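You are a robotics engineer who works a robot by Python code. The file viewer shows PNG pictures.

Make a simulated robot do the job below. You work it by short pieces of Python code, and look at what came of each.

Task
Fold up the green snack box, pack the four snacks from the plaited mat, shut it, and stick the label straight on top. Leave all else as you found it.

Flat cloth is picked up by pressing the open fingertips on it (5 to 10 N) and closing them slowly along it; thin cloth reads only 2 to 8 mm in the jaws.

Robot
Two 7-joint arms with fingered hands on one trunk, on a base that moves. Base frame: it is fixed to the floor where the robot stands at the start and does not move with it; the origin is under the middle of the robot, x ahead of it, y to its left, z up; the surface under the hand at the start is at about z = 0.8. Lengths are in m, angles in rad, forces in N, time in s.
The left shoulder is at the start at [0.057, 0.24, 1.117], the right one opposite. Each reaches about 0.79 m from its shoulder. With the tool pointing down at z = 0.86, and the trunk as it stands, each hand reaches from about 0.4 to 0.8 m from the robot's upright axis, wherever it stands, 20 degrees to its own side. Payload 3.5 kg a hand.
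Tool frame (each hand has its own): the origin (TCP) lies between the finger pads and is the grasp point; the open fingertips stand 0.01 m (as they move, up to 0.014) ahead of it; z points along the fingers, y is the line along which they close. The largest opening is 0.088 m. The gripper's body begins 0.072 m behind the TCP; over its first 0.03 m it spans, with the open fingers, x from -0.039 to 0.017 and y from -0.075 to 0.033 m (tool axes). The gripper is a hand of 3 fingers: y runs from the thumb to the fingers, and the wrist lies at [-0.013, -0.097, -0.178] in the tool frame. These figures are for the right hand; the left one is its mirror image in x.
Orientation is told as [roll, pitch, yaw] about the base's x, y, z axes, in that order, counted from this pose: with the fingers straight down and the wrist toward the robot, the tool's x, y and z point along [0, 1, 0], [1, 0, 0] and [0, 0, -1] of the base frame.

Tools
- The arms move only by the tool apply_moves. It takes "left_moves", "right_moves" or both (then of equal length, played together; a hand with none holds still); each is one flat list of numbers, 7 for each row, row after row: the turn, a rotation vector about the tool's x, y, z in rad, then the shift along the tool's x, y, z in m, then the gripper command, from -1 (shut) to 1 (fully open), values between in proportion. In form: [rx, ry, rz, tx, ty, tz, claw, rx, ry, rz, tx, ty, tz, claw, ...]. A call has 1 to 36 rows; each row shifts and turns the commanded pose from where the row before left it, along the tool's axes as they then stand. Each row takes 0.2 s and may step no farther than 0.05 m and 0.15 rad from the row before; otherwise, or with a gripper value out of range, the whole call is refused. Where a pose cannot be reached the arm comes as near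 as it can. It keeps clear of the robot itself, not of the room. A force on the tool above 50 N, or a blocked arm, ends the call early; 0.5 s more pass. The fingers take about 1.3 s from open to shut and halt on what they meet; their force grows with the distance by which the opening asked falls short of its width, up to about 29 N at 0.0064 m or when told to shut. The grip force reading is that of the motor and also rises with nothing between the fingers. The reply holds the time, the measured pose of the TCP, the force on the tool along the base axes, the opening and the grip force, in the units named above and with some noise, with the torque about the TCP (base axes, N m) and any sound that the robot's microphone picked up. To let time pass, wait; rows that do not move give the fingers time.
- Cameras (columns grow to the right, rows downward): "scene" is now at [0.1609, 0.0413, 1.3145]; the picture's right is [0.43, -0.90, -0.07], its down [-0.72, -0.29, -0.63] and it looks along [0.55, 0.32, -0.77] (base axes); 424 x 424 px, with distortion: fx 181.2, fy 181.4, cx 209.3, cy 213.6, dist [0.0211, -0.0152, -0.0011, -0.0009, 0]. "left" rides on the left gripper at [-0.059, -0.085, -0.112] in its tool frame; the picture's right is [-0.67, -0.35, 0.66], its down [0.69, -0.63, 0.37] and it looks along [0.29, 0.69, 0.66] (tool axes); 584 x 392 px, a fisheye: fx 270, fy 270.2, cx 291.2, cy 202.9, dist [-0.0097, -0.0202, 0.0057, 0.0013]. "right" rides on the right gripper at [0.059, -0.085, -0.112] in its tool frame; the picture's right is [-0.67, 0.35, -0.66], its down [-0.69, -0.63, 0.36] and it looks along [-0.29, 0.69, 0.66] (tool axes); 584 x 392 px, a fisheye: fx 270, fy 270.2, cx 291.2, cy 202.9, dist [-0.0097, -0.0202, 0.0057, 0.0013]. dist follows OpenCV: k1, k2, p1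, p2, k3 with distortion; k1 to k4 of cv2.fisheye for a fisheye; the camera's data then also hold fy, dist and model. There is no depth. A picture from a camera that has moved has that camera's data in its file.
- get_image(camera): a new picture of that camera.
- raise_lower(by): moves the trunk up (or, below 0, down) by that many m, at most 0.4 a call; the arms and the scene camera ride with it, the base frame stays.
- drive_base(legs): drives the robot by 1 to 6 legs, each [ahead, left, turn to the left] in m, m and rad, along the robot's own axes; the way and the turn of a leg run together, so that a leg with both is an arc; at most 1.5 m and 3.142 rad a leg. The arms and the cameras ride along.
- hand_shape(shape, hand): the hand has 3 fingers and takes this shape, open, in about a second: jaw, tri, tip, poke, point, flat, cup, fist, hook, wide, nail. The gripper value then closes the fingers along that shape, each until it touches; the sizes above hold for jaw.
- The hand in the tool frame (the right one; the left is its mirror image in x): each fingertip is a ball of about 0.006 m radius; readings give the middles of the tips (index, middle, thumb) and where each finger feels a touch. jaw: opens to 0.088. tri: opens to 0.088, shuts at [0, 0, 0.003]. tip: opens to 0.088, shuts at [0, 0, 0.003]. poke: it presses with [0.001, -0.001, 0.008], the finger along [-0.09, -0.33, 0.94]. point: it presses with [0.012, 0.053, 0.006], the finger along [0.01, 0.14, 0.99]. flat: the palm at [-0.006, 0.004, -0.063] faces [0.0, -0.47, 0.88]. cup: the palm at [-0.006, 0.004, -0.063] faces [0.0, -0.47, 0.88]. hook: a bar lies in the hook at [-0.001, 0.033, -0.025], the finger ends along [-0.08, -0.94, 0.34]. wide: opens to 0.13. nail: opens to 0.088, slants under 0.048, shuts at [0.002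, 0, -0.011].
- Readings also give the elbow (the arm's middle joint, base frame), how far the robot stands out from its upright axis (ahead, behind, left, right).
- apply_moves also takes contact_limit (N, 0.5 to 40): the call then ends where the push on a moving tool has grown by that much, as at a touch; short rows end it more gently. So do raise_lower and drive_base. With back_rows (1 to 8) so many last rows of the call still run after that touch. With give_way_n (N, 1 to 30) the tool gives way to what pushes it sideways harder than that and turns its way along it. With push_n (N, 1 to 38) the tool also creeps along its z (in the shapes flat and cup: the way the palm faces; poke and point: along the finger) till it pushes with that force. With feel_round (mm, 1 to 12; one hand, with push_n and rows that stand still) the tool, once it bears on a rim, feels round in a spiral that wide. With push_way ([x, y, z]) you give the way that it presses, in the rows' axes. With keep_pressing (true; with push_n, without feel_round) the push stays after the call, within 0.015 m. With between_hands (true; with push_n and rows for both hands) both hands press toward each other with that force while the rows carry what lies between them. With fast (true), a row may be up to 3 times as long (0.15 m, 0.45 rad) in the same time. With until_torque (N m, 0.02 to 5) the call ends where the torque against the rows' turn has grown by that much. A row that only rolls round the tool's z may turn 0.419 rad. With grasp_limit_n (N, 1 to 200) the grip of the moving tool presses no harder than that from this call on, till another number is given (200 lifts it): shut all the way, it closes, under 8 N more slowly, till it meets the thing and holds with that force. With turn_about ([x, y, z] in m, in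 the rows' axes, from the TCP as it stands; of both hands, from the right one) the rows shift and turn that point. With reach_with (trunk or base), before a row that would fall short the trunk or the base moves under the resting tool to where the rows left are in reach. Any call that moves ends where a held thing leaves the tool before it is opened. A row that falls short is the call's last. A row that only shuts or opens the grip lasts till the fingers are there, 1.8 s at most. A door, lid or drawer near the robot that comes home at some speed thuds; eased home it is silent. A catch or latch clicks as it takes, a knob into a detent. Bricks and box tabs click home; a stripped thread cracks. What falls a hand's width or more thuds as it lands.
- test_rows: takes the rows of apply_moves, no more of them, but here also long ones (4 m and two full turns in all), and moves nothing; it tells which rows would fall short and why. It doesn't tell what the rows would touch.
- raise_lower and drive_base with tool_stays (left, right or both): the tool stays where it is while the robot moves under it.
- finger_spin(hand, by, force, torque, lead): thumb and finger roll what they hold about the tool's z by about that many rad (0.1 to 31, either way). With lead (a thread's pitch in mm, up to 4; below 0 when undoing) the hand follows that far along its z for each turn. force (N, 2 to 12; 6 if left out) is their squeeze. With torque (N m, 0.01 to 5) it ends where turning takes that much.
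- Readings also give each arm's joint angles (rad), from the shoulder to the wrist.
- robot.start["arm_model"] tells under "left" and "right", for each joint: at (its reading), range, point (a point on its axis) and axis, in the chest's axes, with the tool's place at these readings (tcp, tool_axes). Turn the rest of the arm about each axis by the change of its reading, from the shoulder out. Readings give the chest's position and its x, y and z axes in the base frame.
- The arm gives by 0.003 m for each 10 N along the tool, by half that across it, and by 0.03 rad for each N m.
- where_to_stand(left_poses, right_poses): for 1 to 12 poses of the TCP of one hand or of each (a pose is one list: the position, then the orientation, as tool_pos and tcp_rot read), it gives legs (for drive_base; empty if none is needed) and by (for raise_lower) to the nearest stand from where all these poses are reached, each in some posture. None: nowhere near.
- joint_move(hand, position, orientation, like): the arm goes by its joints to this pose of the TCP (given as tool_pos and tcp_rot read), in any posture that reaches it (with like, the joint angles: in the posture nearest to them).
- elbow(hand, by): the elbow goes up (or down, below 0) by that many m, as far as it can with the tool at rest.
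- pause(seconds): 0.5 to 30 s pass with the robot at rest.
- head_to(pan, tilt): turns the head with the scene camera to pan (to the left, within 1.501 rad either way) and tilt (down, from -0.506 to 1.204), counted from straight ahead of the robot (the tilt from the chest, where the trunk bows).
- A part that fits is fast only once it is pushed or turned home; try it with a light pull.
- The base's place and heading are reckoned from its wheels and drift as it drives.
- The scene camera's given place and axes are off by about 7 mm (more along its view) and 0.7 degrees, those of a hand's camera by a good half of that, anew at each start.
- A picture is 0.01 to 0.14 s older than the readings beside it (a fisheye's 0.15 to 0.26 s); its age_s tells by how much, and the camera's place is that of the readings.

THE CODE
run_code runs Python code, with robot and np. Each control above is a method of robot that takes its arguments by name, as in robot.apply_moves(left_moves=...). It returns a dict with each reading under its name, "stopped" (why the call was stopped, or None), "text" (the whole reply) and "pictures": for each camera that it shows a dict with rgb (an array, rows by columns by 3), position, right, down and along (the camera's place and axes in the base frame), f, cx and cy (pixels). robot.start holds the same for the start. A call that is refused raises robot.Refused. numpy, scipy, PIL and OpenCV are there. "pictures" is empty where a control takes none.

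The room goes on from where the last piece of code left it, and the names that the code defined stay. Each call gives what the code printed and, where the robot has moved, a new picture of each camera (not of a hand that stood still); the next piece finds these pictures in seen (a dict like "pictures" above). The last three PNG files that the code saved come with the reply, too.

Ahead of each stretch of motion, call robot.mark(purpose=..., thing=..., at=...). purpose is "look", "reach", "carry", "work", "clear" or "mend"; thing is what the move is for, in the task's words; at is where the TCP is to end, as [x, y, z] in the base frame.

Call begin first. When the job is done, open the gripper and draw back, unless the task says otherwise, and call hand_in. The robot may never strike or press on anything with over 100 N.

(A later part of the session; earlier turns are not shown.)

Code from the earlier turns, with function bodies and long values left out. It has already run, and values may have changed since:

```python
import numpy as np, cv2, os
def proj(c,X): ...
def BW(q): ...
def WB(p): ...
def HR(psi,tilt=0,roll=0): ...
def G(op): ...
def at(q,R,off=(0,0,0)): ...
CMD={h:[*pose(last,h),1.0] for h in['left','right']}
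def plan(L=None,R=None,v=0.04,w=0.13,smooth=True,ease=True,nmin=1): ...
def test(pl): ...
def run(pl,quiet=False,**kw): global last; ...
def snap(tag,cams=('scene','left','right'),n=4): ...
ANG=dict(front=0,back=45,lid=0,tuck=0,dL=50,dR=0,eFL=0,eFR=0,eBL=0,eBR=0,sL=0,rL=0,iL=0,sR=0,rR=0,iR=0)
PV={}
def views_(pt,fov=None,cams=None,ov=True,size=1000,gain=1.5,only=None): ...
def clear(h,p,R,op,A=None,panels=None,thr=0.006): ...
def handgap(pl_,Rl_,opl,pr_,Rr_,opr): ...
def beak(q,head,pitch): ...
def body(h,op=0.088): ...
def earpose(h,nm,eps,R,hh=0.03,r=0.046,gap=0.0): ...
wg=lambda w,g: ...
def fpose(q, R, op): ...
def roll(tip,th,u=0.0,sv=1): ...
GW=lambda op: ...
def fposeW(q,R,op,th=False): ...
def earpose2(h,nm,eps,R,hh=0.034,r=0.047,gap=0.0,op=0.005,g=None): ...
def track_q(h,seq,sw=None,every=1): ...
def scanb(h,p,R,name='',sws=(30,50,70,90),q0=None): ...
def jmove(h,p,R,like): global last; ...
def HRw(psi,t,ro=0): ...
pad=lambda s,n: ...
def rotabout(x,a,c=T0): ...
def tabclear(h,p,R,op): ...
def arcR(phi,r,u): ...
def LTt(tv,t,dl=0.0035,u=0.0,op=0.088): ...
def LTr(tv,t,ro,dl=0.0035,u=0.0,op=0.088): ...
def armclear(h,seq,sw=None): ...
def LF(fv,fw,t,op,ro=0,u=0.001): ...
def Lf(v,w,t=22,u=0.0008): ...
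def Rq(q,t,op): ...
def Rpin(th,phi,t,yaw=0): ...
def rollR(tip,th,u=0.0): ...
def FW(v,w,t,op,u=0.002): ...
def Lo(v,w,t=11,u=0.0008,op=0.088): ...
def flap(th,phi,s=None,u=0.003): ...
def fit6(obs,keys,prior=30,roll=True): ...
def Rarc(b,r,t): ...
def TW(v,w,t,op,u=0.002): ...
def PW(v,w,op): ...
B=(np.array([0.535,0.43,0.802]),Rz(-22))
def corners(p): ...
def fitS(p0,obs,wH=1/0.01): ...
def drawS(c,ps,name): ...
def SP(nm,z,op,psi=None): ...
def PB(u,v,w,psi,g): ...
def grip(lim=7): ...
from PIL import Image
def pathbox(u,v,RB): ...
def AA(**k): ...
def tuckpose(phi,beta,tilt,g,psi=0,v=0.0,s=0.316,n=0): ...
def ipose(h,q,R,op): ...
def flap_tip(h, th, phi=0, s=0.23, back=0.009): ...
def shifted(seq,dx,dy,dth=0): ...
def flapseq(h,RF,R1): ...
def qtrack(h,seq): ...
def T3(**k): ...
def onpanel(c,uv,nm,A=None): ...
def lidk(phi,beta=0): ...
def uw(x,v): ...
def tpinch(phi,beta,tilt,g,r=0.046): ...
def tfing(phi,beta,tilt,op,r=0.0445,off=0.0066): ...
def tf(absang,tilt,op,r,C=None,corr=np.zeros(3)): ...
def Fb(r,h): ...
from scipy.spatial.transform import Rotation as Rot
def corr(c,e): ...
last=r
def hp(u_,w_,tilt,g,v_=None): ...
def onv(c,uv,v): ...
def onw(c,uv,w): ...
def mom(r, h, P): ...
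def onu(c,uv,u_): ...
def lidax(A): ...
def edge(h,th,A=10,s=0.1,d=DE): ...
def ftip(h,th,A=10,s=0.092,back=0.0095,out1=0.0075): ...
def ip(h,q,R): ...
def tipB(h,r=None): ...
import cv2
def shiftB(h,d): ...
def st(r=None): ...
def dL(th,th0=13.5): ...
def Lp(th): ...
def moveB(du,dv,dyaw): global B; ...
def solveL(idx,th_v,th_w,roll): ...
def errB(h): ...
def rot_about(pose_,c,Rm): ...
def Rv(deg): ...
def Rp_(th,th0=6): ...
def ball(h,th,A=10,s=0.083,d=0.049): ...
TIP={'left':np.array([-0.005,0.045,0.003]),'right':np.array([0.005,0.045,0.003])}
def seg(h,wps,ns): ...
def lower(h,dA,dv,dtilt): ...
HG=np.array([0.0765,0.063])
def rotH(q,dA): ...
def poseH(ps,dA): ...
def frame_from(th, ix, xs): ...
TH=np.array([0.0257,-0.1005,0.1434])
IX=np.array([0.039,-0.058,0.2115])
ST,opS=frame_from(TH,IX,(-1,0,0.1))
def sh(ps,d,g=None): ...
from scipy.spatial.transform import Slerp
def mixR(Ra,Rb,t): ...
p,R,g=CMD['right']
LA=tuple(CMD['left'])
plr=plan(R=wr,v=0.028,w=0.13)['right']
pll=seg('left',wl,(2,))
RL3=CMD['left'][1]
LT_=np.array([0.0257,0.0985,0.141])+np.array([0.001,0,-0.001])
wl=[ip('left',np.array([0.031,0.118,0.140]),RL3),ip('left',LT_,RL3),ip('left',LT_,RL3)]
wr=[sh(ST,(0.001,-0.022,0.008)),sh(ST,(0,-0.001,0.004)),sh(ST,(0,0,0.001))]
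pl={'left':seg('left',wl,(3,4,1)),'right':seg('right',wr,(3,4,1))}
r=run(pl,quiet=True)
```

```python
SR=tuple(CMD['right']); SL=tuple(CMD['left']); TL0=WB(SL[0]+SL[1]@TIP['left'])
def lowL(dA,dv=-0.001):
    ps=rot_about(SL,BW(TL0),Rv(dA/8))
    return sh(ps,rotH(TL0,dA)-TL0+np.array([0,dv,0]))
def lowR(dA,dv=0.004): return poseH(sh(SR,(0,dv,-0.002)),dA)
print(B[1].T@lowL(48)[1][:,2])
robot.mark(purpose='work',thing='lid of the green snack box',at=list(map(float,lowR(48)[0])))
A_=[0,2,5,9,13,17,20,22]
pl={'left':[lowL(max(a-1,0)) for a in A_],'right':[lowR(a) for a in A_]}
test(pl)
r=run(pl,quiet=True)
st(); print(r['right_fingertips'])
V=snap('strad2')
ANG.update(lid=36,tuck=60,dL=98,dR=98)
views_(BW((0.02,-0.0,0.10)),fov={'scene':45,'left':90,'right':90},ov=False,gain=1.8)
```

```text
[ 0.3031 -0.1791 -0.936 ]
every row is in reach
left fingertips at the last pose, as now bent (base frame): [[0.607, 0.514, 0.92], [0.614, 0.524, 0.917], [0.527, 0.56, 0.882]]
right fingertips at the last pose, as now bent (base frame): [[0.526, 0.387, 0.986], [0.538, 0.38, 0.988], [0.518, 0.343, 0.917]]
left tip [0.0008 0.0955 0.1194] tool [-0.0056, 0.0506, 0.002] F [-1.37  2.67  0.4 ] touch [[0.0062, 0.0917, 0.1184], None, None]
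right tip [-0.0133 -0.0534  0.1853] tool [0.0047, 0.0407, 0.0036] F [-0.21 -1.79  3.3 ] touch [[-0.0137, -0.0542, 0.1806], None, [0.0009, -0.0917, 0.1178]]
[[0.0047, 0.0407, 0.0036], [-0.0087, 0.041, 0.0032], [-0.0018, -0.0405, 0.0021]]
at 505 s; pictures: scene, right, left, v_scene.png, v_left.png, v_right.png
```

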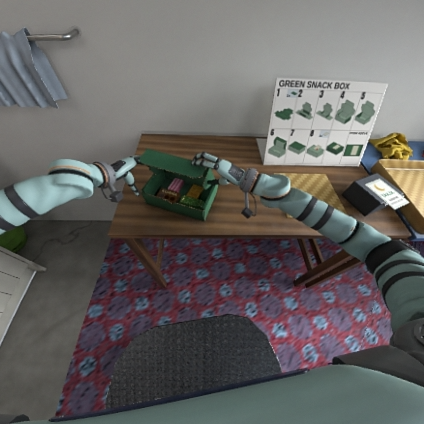

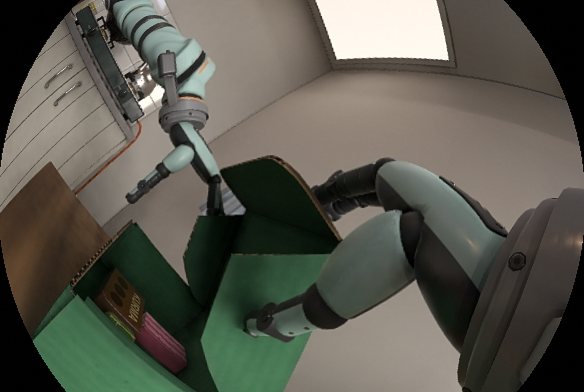

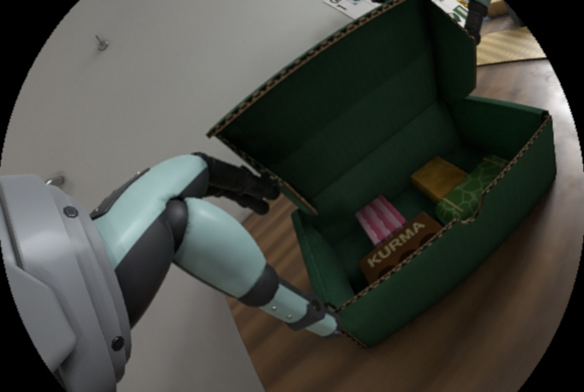

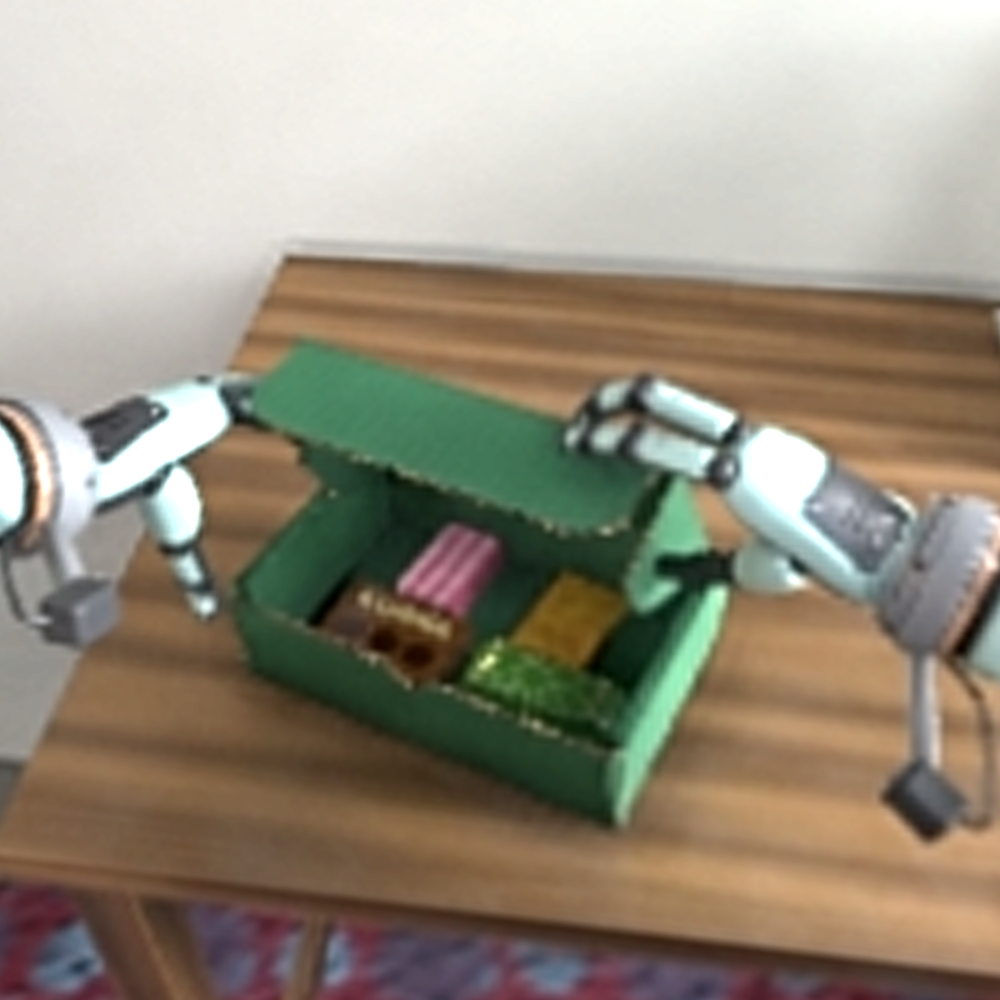

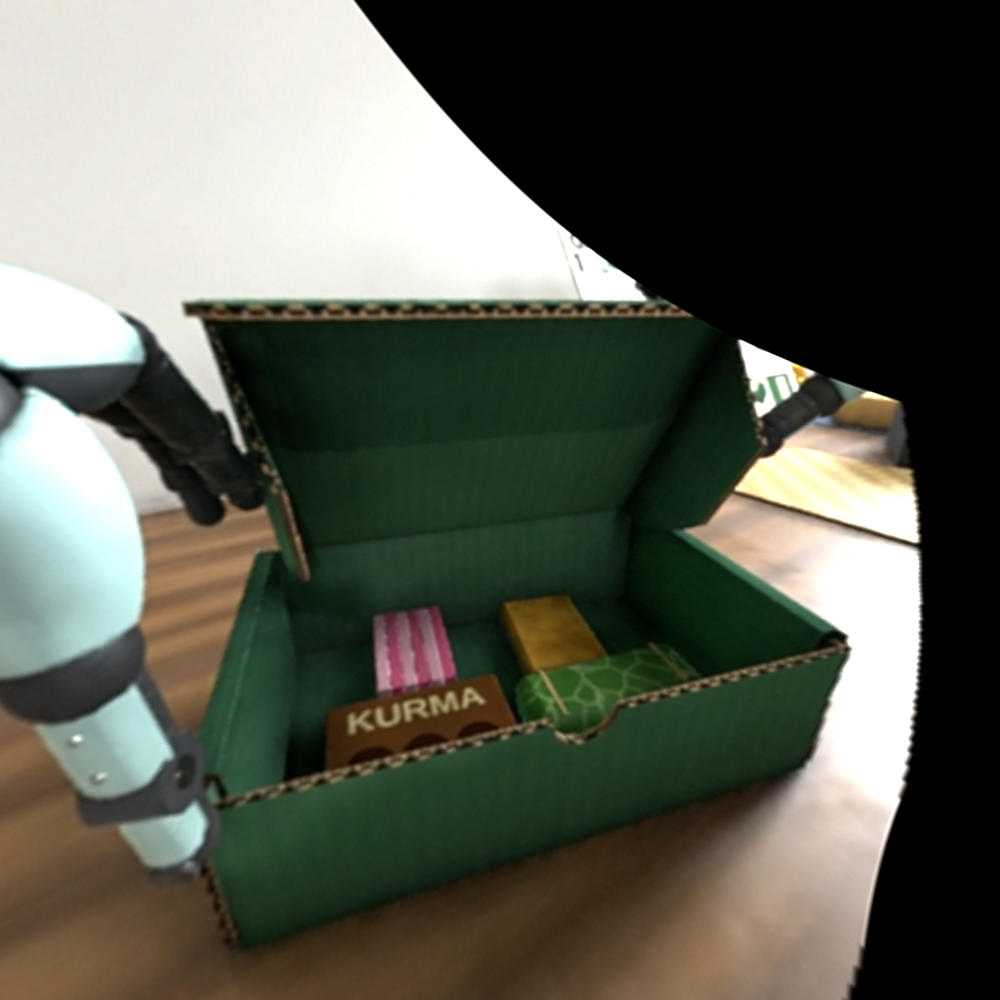

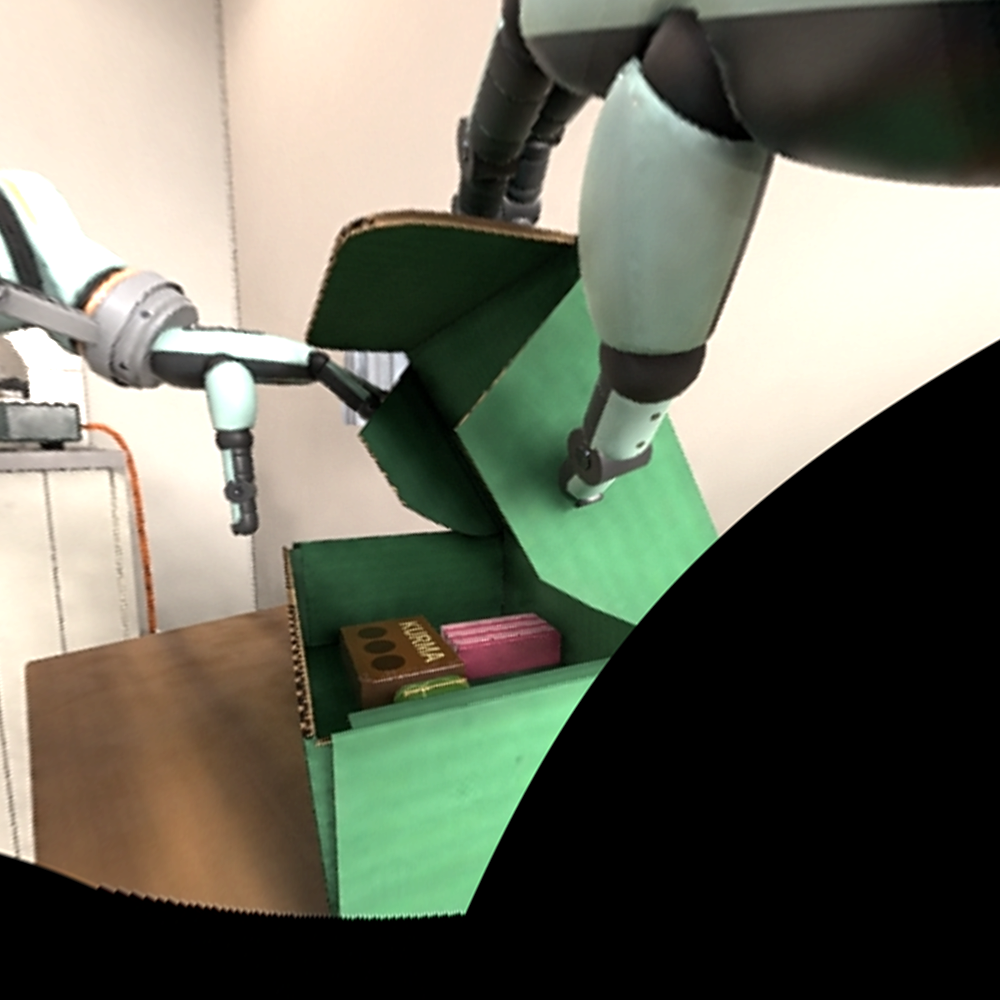

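```python
A_=[26,31,36,40,43,44]
pl={'left':[lowL(a-1,dv=np.interp(a,[22,44],[-0.001,0.002])) for a in A_],'right':[lowR(a,dv=np.interp(a,[22,44],[0.004,0.001])) for a in A_]}
test(pl)
print([clear('left',p,R,0.088,A=AA(lid=14+a,tuck=62,dL=98,dR=98),thr=0.006) for (p,R,g),a in zip(pl['left'],A_)])
r=run(pl,quiet=True)
st(); print(r['right_fingertips'])
V=snap('strad3')
ANG.update(lid=57,tuck=62,dL=96,dR=96)
views_(BW((-0.01,-0.0,0.09)),fov={'scene':45,'left':90,'right':90},ov=True,gain=1.8,only=['lid','tuck','dL','dR','front','rL','rR'])
```

```text
every row is in reach
left fingertips at the last pose, as now bent (base frame): [[0.596, 0.521, 0.889], [0.603, 0.533, 0.885], [0.514, 0.57, 0.855]]
right fingertips at the last pose, as now bent (base frame): [[0.489, 0.403, 0.944], [0.499, 0.396, 0.951], [0.504, 0.347, 0.885]]
[['iMCP/tuck 3', 'idx/dL -3', 'iPIP/dL -2', 'iDIP/dL -2'], ['iMCP/tuck 2', 'idx/dL -2', 'iPIP/dL -2', 'iDIP/dL -2'], ['iMCP/tuck 2', 'idx/dL -2', 'iPIP/dL -2', 'iDIP/dL -1'], ['iMCP/tuck 3', 'idx/dL -1', 'iPIP/dL -1', 'iDIP/dL -1'], ['iMCP/tuck 4', 'idx/dL -1', 'iPIP/dL -1', 'iDIP/dL -0', 'iProx/dL 5'], ['iMCP/tuck 4', 'idx/dL -1', 'iPIP/dL -1', 'iDIP/dL -0', 'iProx/dL 5']]
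left tip [-0.0173  0.0992  0.085 ] tool [-0.0049, 0.0458, 0.0024] F [0.7  1.93 0.5 ] touch [[-0.0209, 0.0942, 0.0988], None, None]
right tip [-0.054  -0.0568  0.139 ] tool [0.0052, 0.0396, 0.0037] F [-1.33 -0.91  2.8 ] touch [[-0.0521, -0.0569, 0.1354], [-0.0404, -0.0581, 0.1414], [-0.016, -0.0933, 0.0851]]
[[0.0052, 0.0396, 0.0037], [-0.0102, 0.0398, 0.0033], [-0.0006, -0.039, 0.0028]]
at 507 s; pictures: scene, right, left, v_scene.png, v_left.png, v_right.png
```

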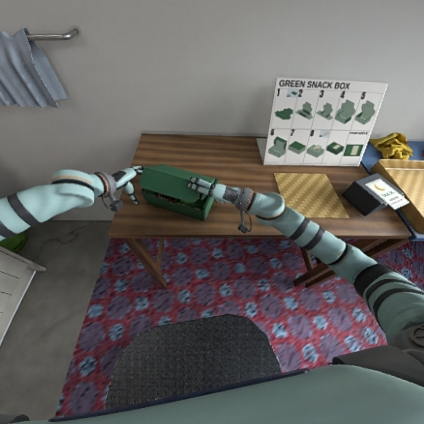

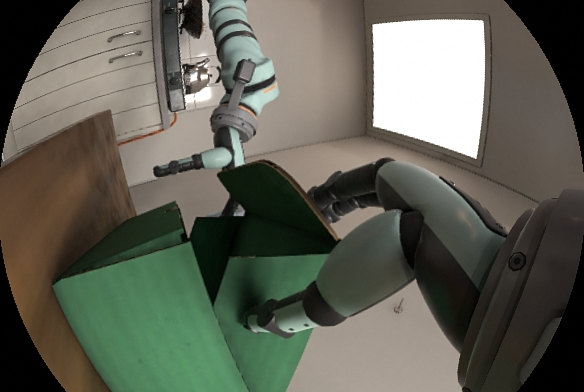

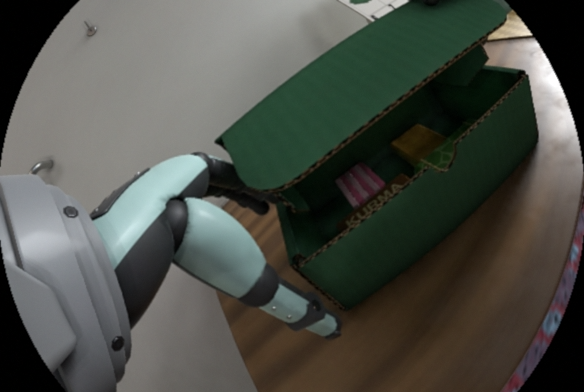

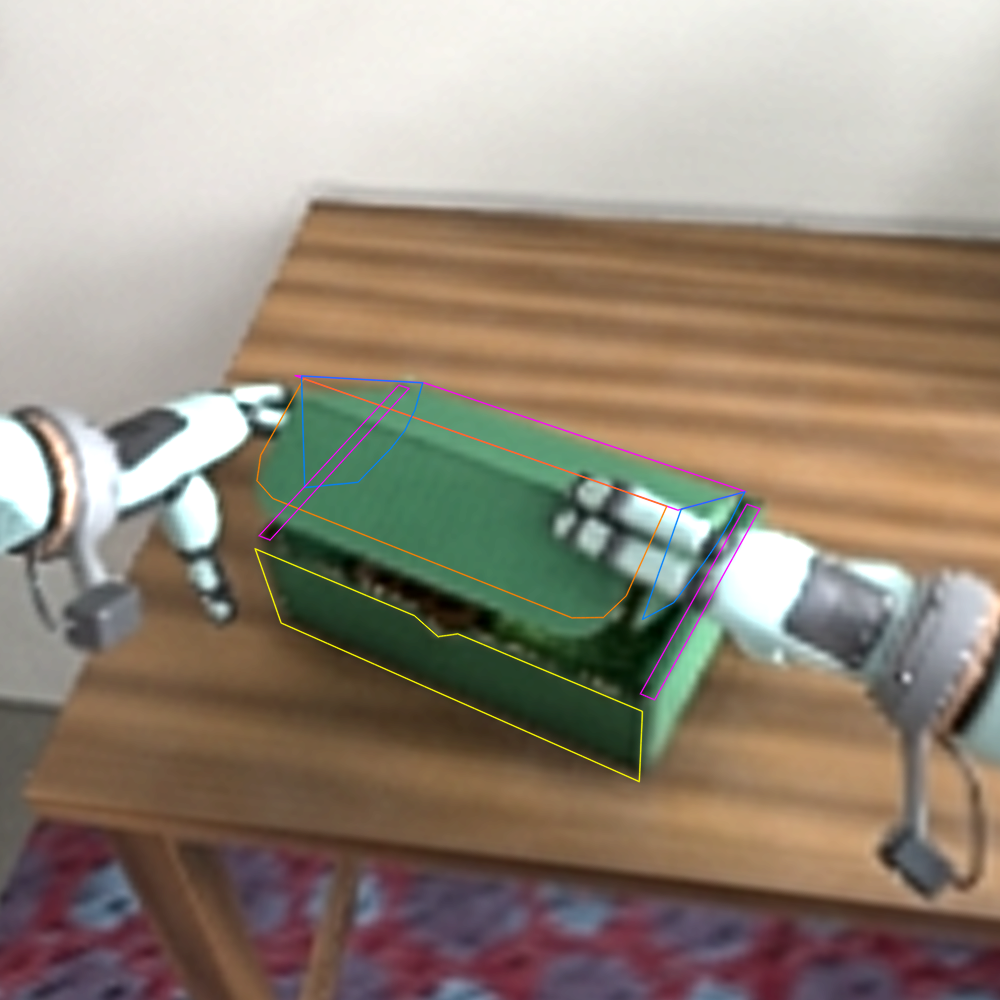

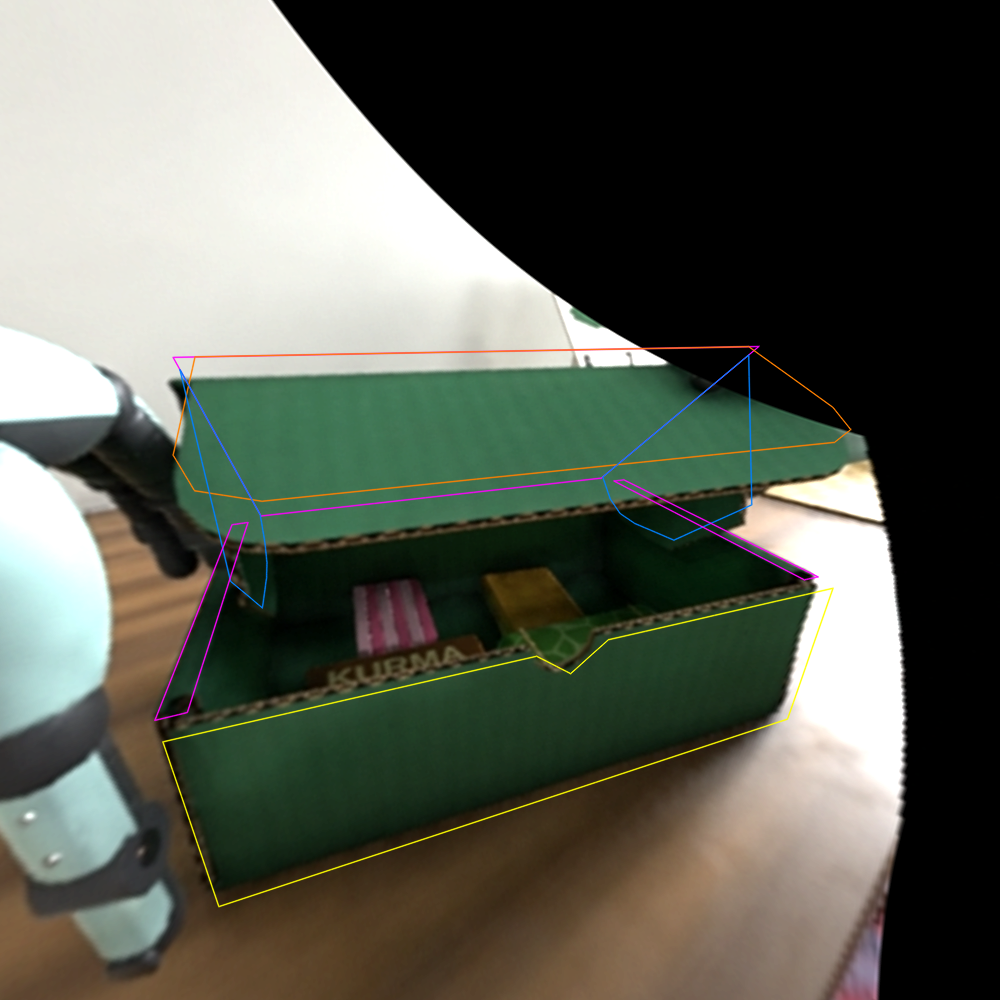

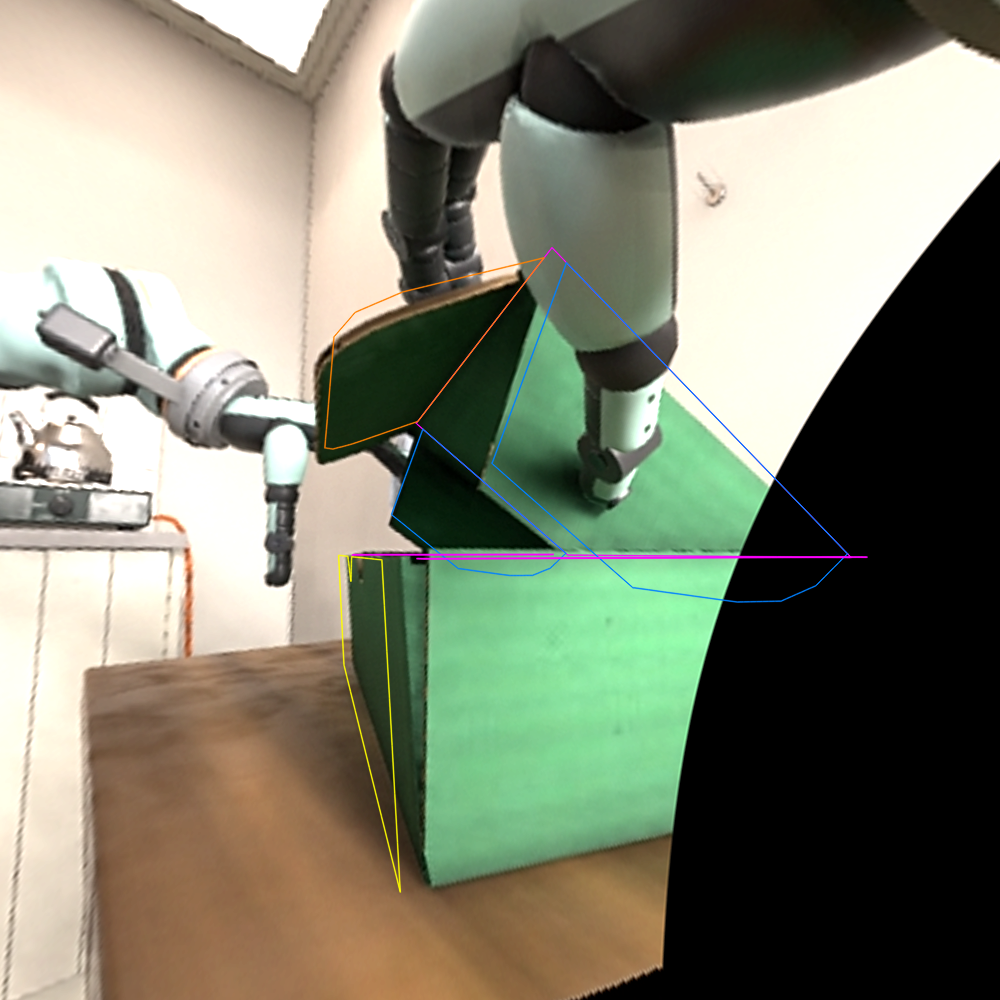

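```python
print('ridge L',T3(left=(170,381),right=(415,430)))
print('front top L',T3(left=(165,728),right=(350,553)),'front top R',T3(left=(815,585),right=(398,557)))
print('bottom R',T3(left=(781,712),right=(430,885)),'bottom L',onw(PV['left'],(215,893),-0.002))
print('tuck tip L',T3(left=(255,548),right=(322,460)))
print('right side view: ridge',onv(PV['right'],(520,277),-0.093),'tuck pt',onv(PV['right'],(380,322),-0.093),'tip',onv(PV['right'],(322,358),-0.078),'front wall top',onv(PV['right'],(398,557),-0.1065),'side wall front',onv(PV['right'],(428,560),-0.111),onv(PV['right'],(430,885),-0.111))
print('flap corner',onv(PV['right'],(480,487),-0.091),onv(PV['right'],(557,550),-0.091),'lid edge',onv(PV['right'],(672,388),-0.099),onv(PV['right'],(770,483),-0.099))
print('left cam front top',onw(PV['left'],(200,721),0.061),onw(PV['left'],(500,656),0.061),onw(PV['left'],(790,590),0.061),'notch',onw(PV['left'],(565,668),0.051))
```

```text
ridge L (array([-0.0315,  0.0994,  0.143 ]), array([3.451 , 1.4167]))
front top L (array([-0.069 ,  0.1073,  0.065 ]), array([5.1949, 1.9905])) front top R (array([-0.0712, -0.1023,  0.065 ]), array([0.7498, 1.2624]))
bottom R (array([-0.065 , -0.1076,  0.0001]), array([2.7322, 5.7454])) bottom L [-0.0642  0.1086 -0.002 ]
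tuck tip L (array([-0.0869,  0.0781,  0.1162]), array([5.9479, 2.0893]))
right side view: ridge [-0.0383 -0.093   0.141 ] tuck pt [-0.0752 -0.093   0.1221] tip [-0.0882 -0.078   0.1168] front wall top [-0.0717 -0.1065  0.0653] side wall front [-0.0663 -0.111   0.0647] [-0.065  -0.111   0.0027]
flap corner [-0.0488 -0.091   0.083 ] [-0.027  -0.091   0.0669] lid edge [ 0.0061 -0.099   0.113 ] [ 0.0414 -0.099   0.0873]
left cam front top [-0.066  0.101  0.061] [-0.0669  0.0203  0.061 ] [-0.0662 -0.0968  0.061 ] notch [-0.0672 -0.002   0.051 ]
at 507 s; pictures: none, as the robot has not moved
```

```python
moveB(0.0035,0.0015,0)
HG=np.array([0.0715,0.063]); LL=0.1365
def cs(a): a=np.radians(a); return np.cos(a),np.sin(a)
def FP(al,s=0.112,off=0.0062):
    c,s_=cs(al); return HG+s*np.array([-c,s_])+off*np.array([s_,c])
def TP(al,be,r=0.041,off=0.0075):
    c,s_=cs(al); C=HG+LL*np.array([-c,s_]); c2,s2=cs(al-be)
    return C+r*np.array([-c2,s2])+off*np.array([s2,c2])
def tiptuck(al,be): return TP(al,be,0.0575,0)
def PP(f,t,v=0.0,dop=0):
    d=f-t; span=np.linalg.norm(d); tilt=np.degrees(np.arctan2(d[1],d[0])); R=HR(0,tilt)
    return (at(uw((f+t)/2,v),R,(0,0,0.0027)),R,G(span-0.012+dop)),round(span-0.012,4),round(tilt,1)
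for al,be in [(36,62),(32,80),(28,96),(26,102),(21,102),(17,100)]:
    print(al,be,PP(FP(al),TP(al,be))[1:],FP(al).round(4),TP(al,be).round(4),tiptuck(al,be).round(4))
P0=PP(FP(36,off=0.012),TP(36,62,off=0.013))[0]
p,R,g=CMD['left']
wl=[sh(CMD['left'],(-0.002,0.02,0.004)),(BW((-0.06,0.132,0.125)),HR(-2,10,-8),G(0.08)),(BW((-0.05,0.10,0.165)),HR(0,3,-5),G(0.066)),(BW((-0.044,0.03,0.164)),P0[1],P0[2]),P0]
pl=plan(L=wl,v=0.028,w=0.12); test(pl)
A=AA(back=88,lid=56,tuck=62,dL=90,dR=96)
print([clear('left',p,R,(g+1)*0.044,A=A,thr=0.004) for p,R,g in pl['left']])
print([handgap(p,R,(g+1)*0.044,CMD['right'][0],CMD['right'][1],0.069) for p,R,g in pl['left']][-4:])
track_q('left',pl['left'],every=3)
```

```text
36 62 (np.float64(0.0516), np.float64(1.7)) [-0.0155  0.1338] [-0.0791  0.132 ] [-0.0906  0.118 ]
32 80 (np.float64(0.0478), np.float64(17.3)) [-0.0202  0.1276] [-0.0773  0.1099] [-0.0827  0.0926]
28 96 (np.float64(0.0432), np.float64(31.9)) [-0.0245  0.1211] [-0.0713  0.0919] [-0.0706  0.0738]
26 102 (np.float64(0.0412), np.float64(38.0)) [-0.0264  0.1177] [-0.0684  0.0849] [-0.0651  0.067 ]
21 102 (np.float64(0.0412), np.float64(43.0)) [-0.0308  0.1089] [-0.0698  0.0726] [-0.0649  0.0551]
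17 100 (np.float64(0.0419), np.float64(45.6)) [-0.0338  0.1017] [-0.0715  0.0631] [-0.066   0.0458]
every row is in reach
left fingertips at the last pose, as now bent (base frame): [[0.558, 0.424, 0.941], [0.57, 0.434, 0.941], [0.477, 0.471, 0.939]]
[['idx/dL 3', 'iPIP/dL 4'], [], [], [], [], [], [], [], [], [], ['idx/lid 3', 'mid/lid 2']]
['idx-mid 87', 'iDIP-mid 63', 'iDIP-mid 52', 'iPIP-mid 47']
0 [-0.064  0.115  0.072] e0.000 [ 0.81  1.35 -0.92  2.11  0.89 -0.54  0.99] wr [0.45 0.67 1.01] elb [0.26 0.87 1.07]
3 [-0.059  0.128  0.139] e0.000 [ 1.2   1.44 -1.06  2.09  1.44 -0.82  0.87] wr [0.48 0.65 1.1 ] elb [0.29 0.86 1.14]
6 [-0.045  0.063  0.165] e0.000 [ 1.43  1.25 -1.13  2.15  1.48 -1.22  1.22] wr [0.47 0.57 1.14] elb [0.34 0.83 1.15]
9 [-0.046  0.004  0.145] e0.000 [ 1.48  1.09 -1.21  2.22  1.38 -1.39  1.5 ] wr [0.44 0.51 1.12] elb [0.38 0.79 1.13]
10 [-0.047 -0.     0.14 ] e0.000 [ 1.47  1.07 -1.21  2.23  1.36 -1.4   1.52] wr [0.44 0.51 1.12] elb [0.38 0.79 1.13]
at 507 s; pictures: scene
```

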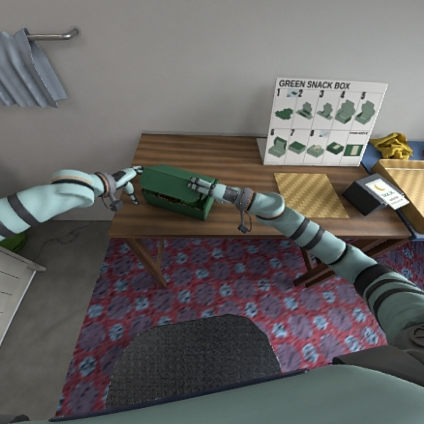

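```python
P1=PP(FP(35.3),TP(35.3,63))[0]
robot.mark(purpose='reach',thing='tuck flap and lid of the green snack box',at=list(map(float,P1[0])))
r=run(pl,quiet=True,grasp_limit_n=12)
st(); print(r['left_fingertips'])
V=snap('tuckin0')
def lineov(c,al,be,name):
    im=np.ascontiguousarray(c['rgb']).copy()
    C=TP(al,0,0,0); T=tiptuck(al,be)
    segs=[(uw(HG,v_),uw(C,v_)) for v_ in (-0.098,0.098)]+[(uw(C,v_),uw(T,v_)) for v_ in (-0.093,0.093)]+[(uw(C,-0.098),uw(C,0.098)),(uw(T,-0.08),uw(T,0.08)),((-0.074,-0.1065,0.063),(-0.074,0.1065,0.063)),((-0.069,-0.11,0),(-0.069,0.11,0)),((-0.069,-0.11,0),(0.069,-0.11,0))]
    for a,b in segs:
        x=np.ravel(proj(c,BW(a))); y=np.ravel(proj(c,BW(b))); cv2.line(im,(int(x[0]),int(x[1])),(int(y[0]),int(y[1])),(255,255,0),1)
    Image.fromarray(im).save(name)
views_(BW((-0.03,-0.0,0.09)),fov={'scene':40,'left':85,'right':85},ov=False,gain=1.8)
for k in ('left','right'): lineov(PV[k],36,62,'v_'+k+'.png')
```

```text
left tip [-0.0131 -0.0032  0.136 ] tool [-0.0048, 0.0353, 0.0033] F [-0.22 -0.45  0.6 ] touch []
right tip [-0.0575 -0.0578  0.1405] tool [0.0054, 0.0407, 0.0032] F [ 0.02 -1.57  0.8 ] touch [[-0.0562, -0.0588, 0.1366], None, [-0.0198, -0.0954, 0.0819]]
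[[-0.0048, 0.0353, 0.0033], [0.0084, 0.034, 0.0039], [-0.0002, -0.0342, 0.0031]]
at 510 s; pictures: scene, left, v_scene.png, v_left.png, v_right.png
```

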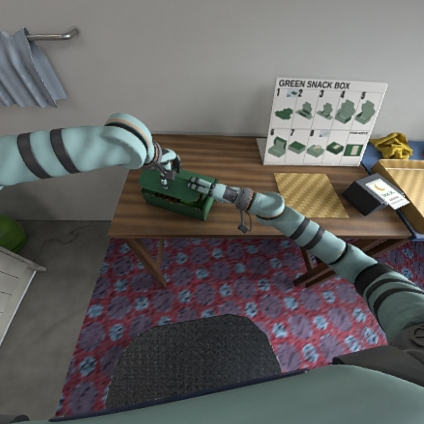

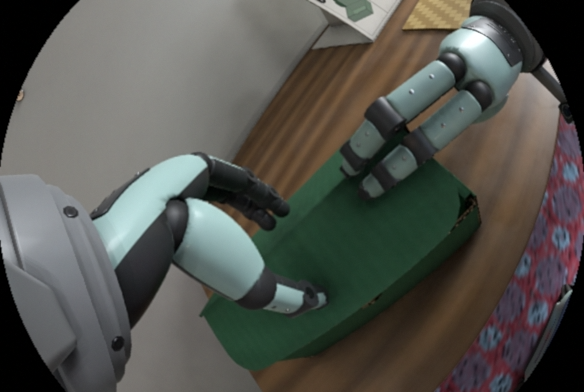

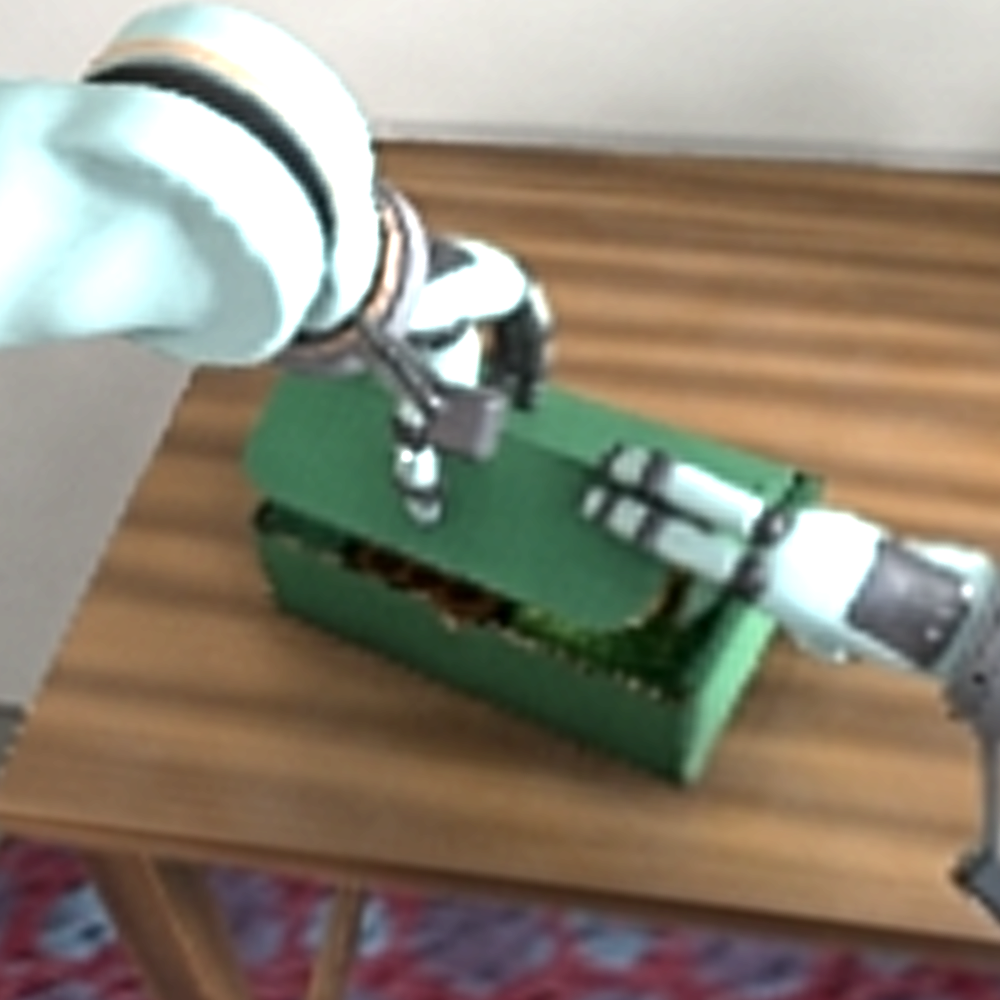

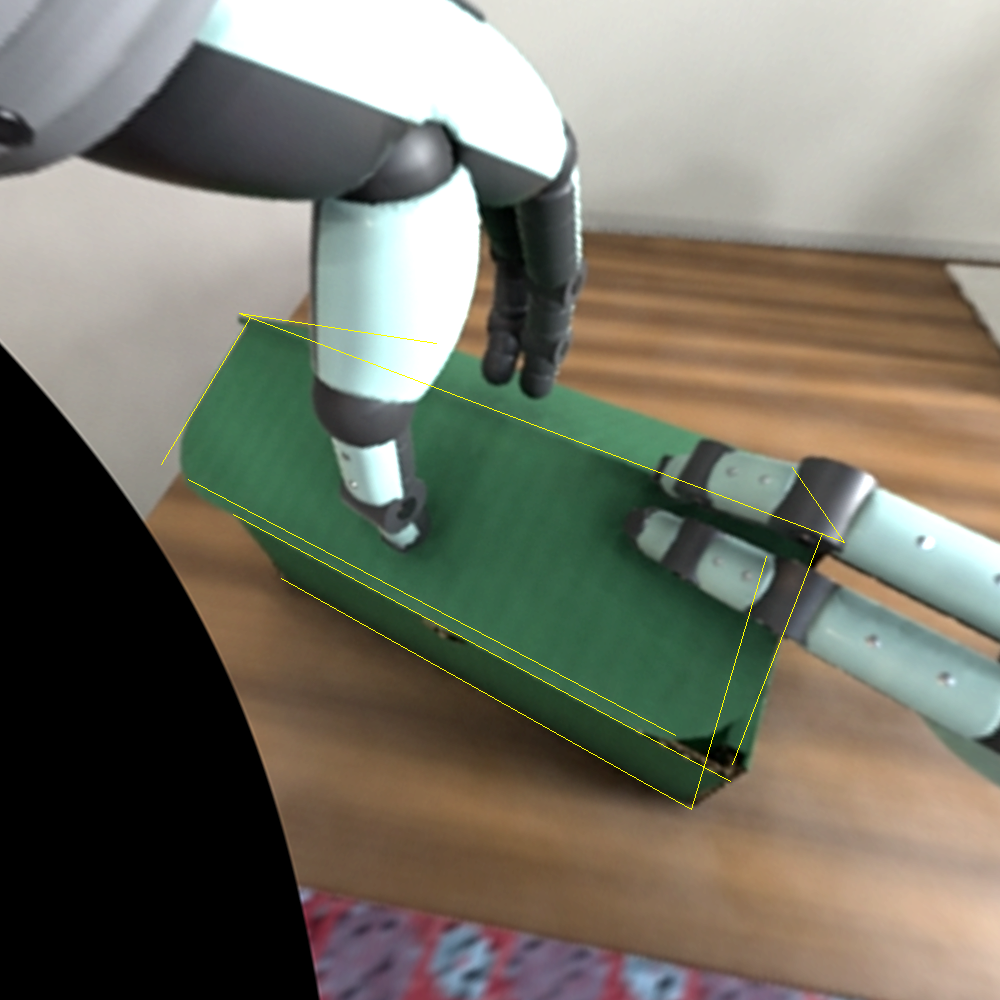

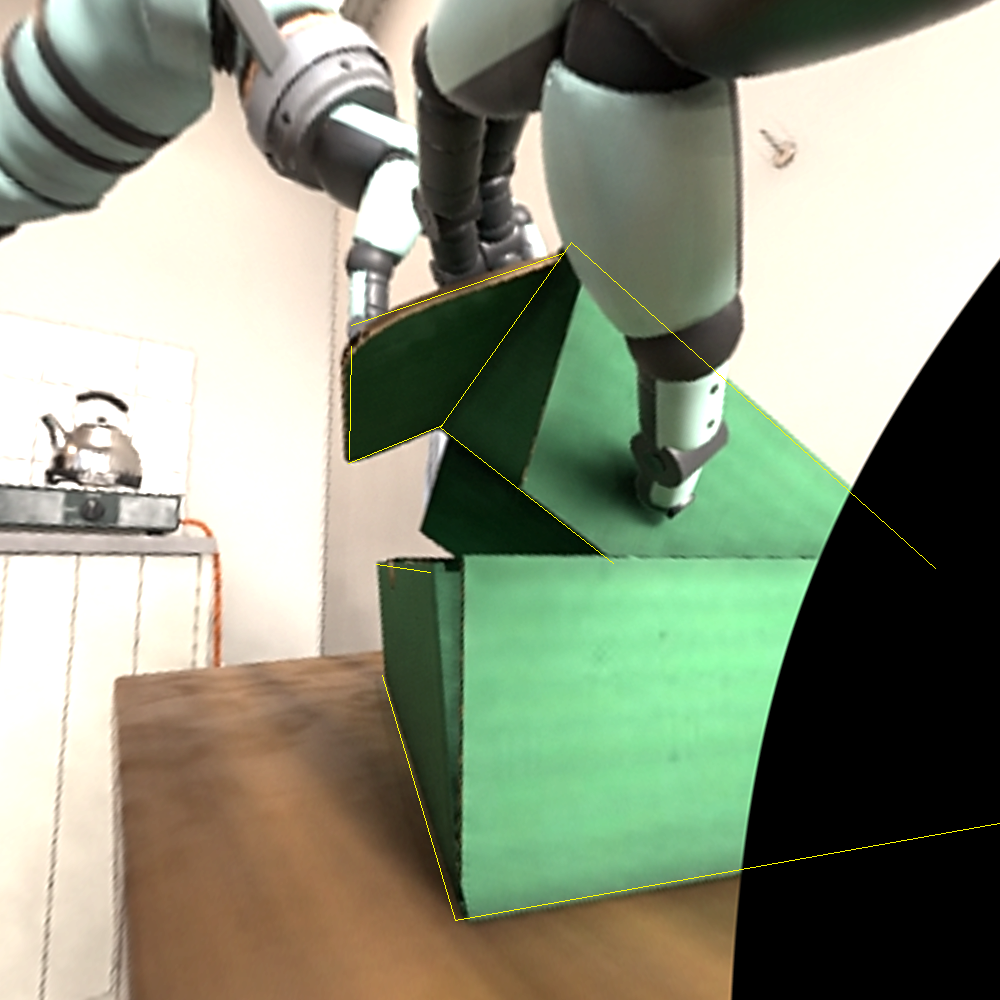

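```python
print('notch',onw(PV['left'],(447,634),0.056))
VN=-0.003
def PG(al,be,op,e=(0,0,0)):
    ps=PP(FP(al),TP(al,be),v=VN)[0]; return sh((ps[0],ps[1],G(op)),e)
eL=(WB(CMD['left'][0])-WB(np.array(last['left_tool_pos']))); print(eL.round(4)); eL=eL*0.8
seqL=[PG(35.3,63,0.052,eL),PG(35,64,0.052,eL),PG(34.5,67,0.052,eL),PG(33.6,72,0.048,eL),PG(32.7,78,0.048,eL),PG(31.7,84,0.0445,eL),PG(30.7,90,0.0445,eL),PG(29.8,94,0.0445,eL),PG(29.5,95,0.0445,eL)]
RA=tuple(CMD['right'])
seqR=[RA,sh(RA,(-0.001,-0.004,0.003)),sh(RA,(-0.002,-0.016,0.008)),sh(RA,(-0.002,-0.032,0.011)),sh(RA,(-0.002,-0.046,0.012)),sh(RA,(-0.002,-0.054,0.012))]
seqR+=seqR[-1:]*3
pl={'left':seqL,'right':seqR}; test(pl)
robot.mark(purpose='work',thing='tuck flap of the green snack box',at=list(map(float,PG(20,102,0.041)[0])))
r=run(pl,quiet=True)
st(); print(r['left_fingertips'],r['left_opening'],r['left_gripper_force'])
V=snap('tuckin1')
views_(BW((-0.04,-0.0,0.08)),fov={'scene':40,'left':85,'right':60},ov=False,gain=1.8)
for k in ('left','right'): lineov(PV[k],29.5,95,'v_'+k+'.png')
```

```text
notch [-0.0731 -0.0009  0.056 ]
[ 0.0016 -0.0015  0.0024]
every row is in reach
left fingertips at the last pose, as now bent (base frame): [[0.545, 0.426, 0.931], [0.551, 0.439, 0.93], [0.495, 0.457, 0.896]]
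right fingertips at the last pose, as now bent (base frame): [[0.463, 0.355, 0.955], [0.474, 0.348, 0.963], [0.477, 0.3, 0.897]]
left tip [-0.0262 -0.0111  0.1259] tool [-0.0048, 0.0255, 0.0026] F [-1.34 -0.46  2.1 ] touch [[-0.0288, -0.0115, 0.1207], None, [-0.067, -0.0062, 0.0982]]
right tip [-0.0586 -0.1118  0.1523] tool [0.0054, 0.0407, 0.0032] F [-0.54 -0.05  0.1 ] touch []
[[-0.0048, 0.0255, 0.0026], [0.0091, 0.0258, 0.003], [-0.0001, -0.0268, 0.0025]] 0.04 1.3
at 513 s; pictures: scene, right, left, v_scene.png, v_left.png, v_right.png
```

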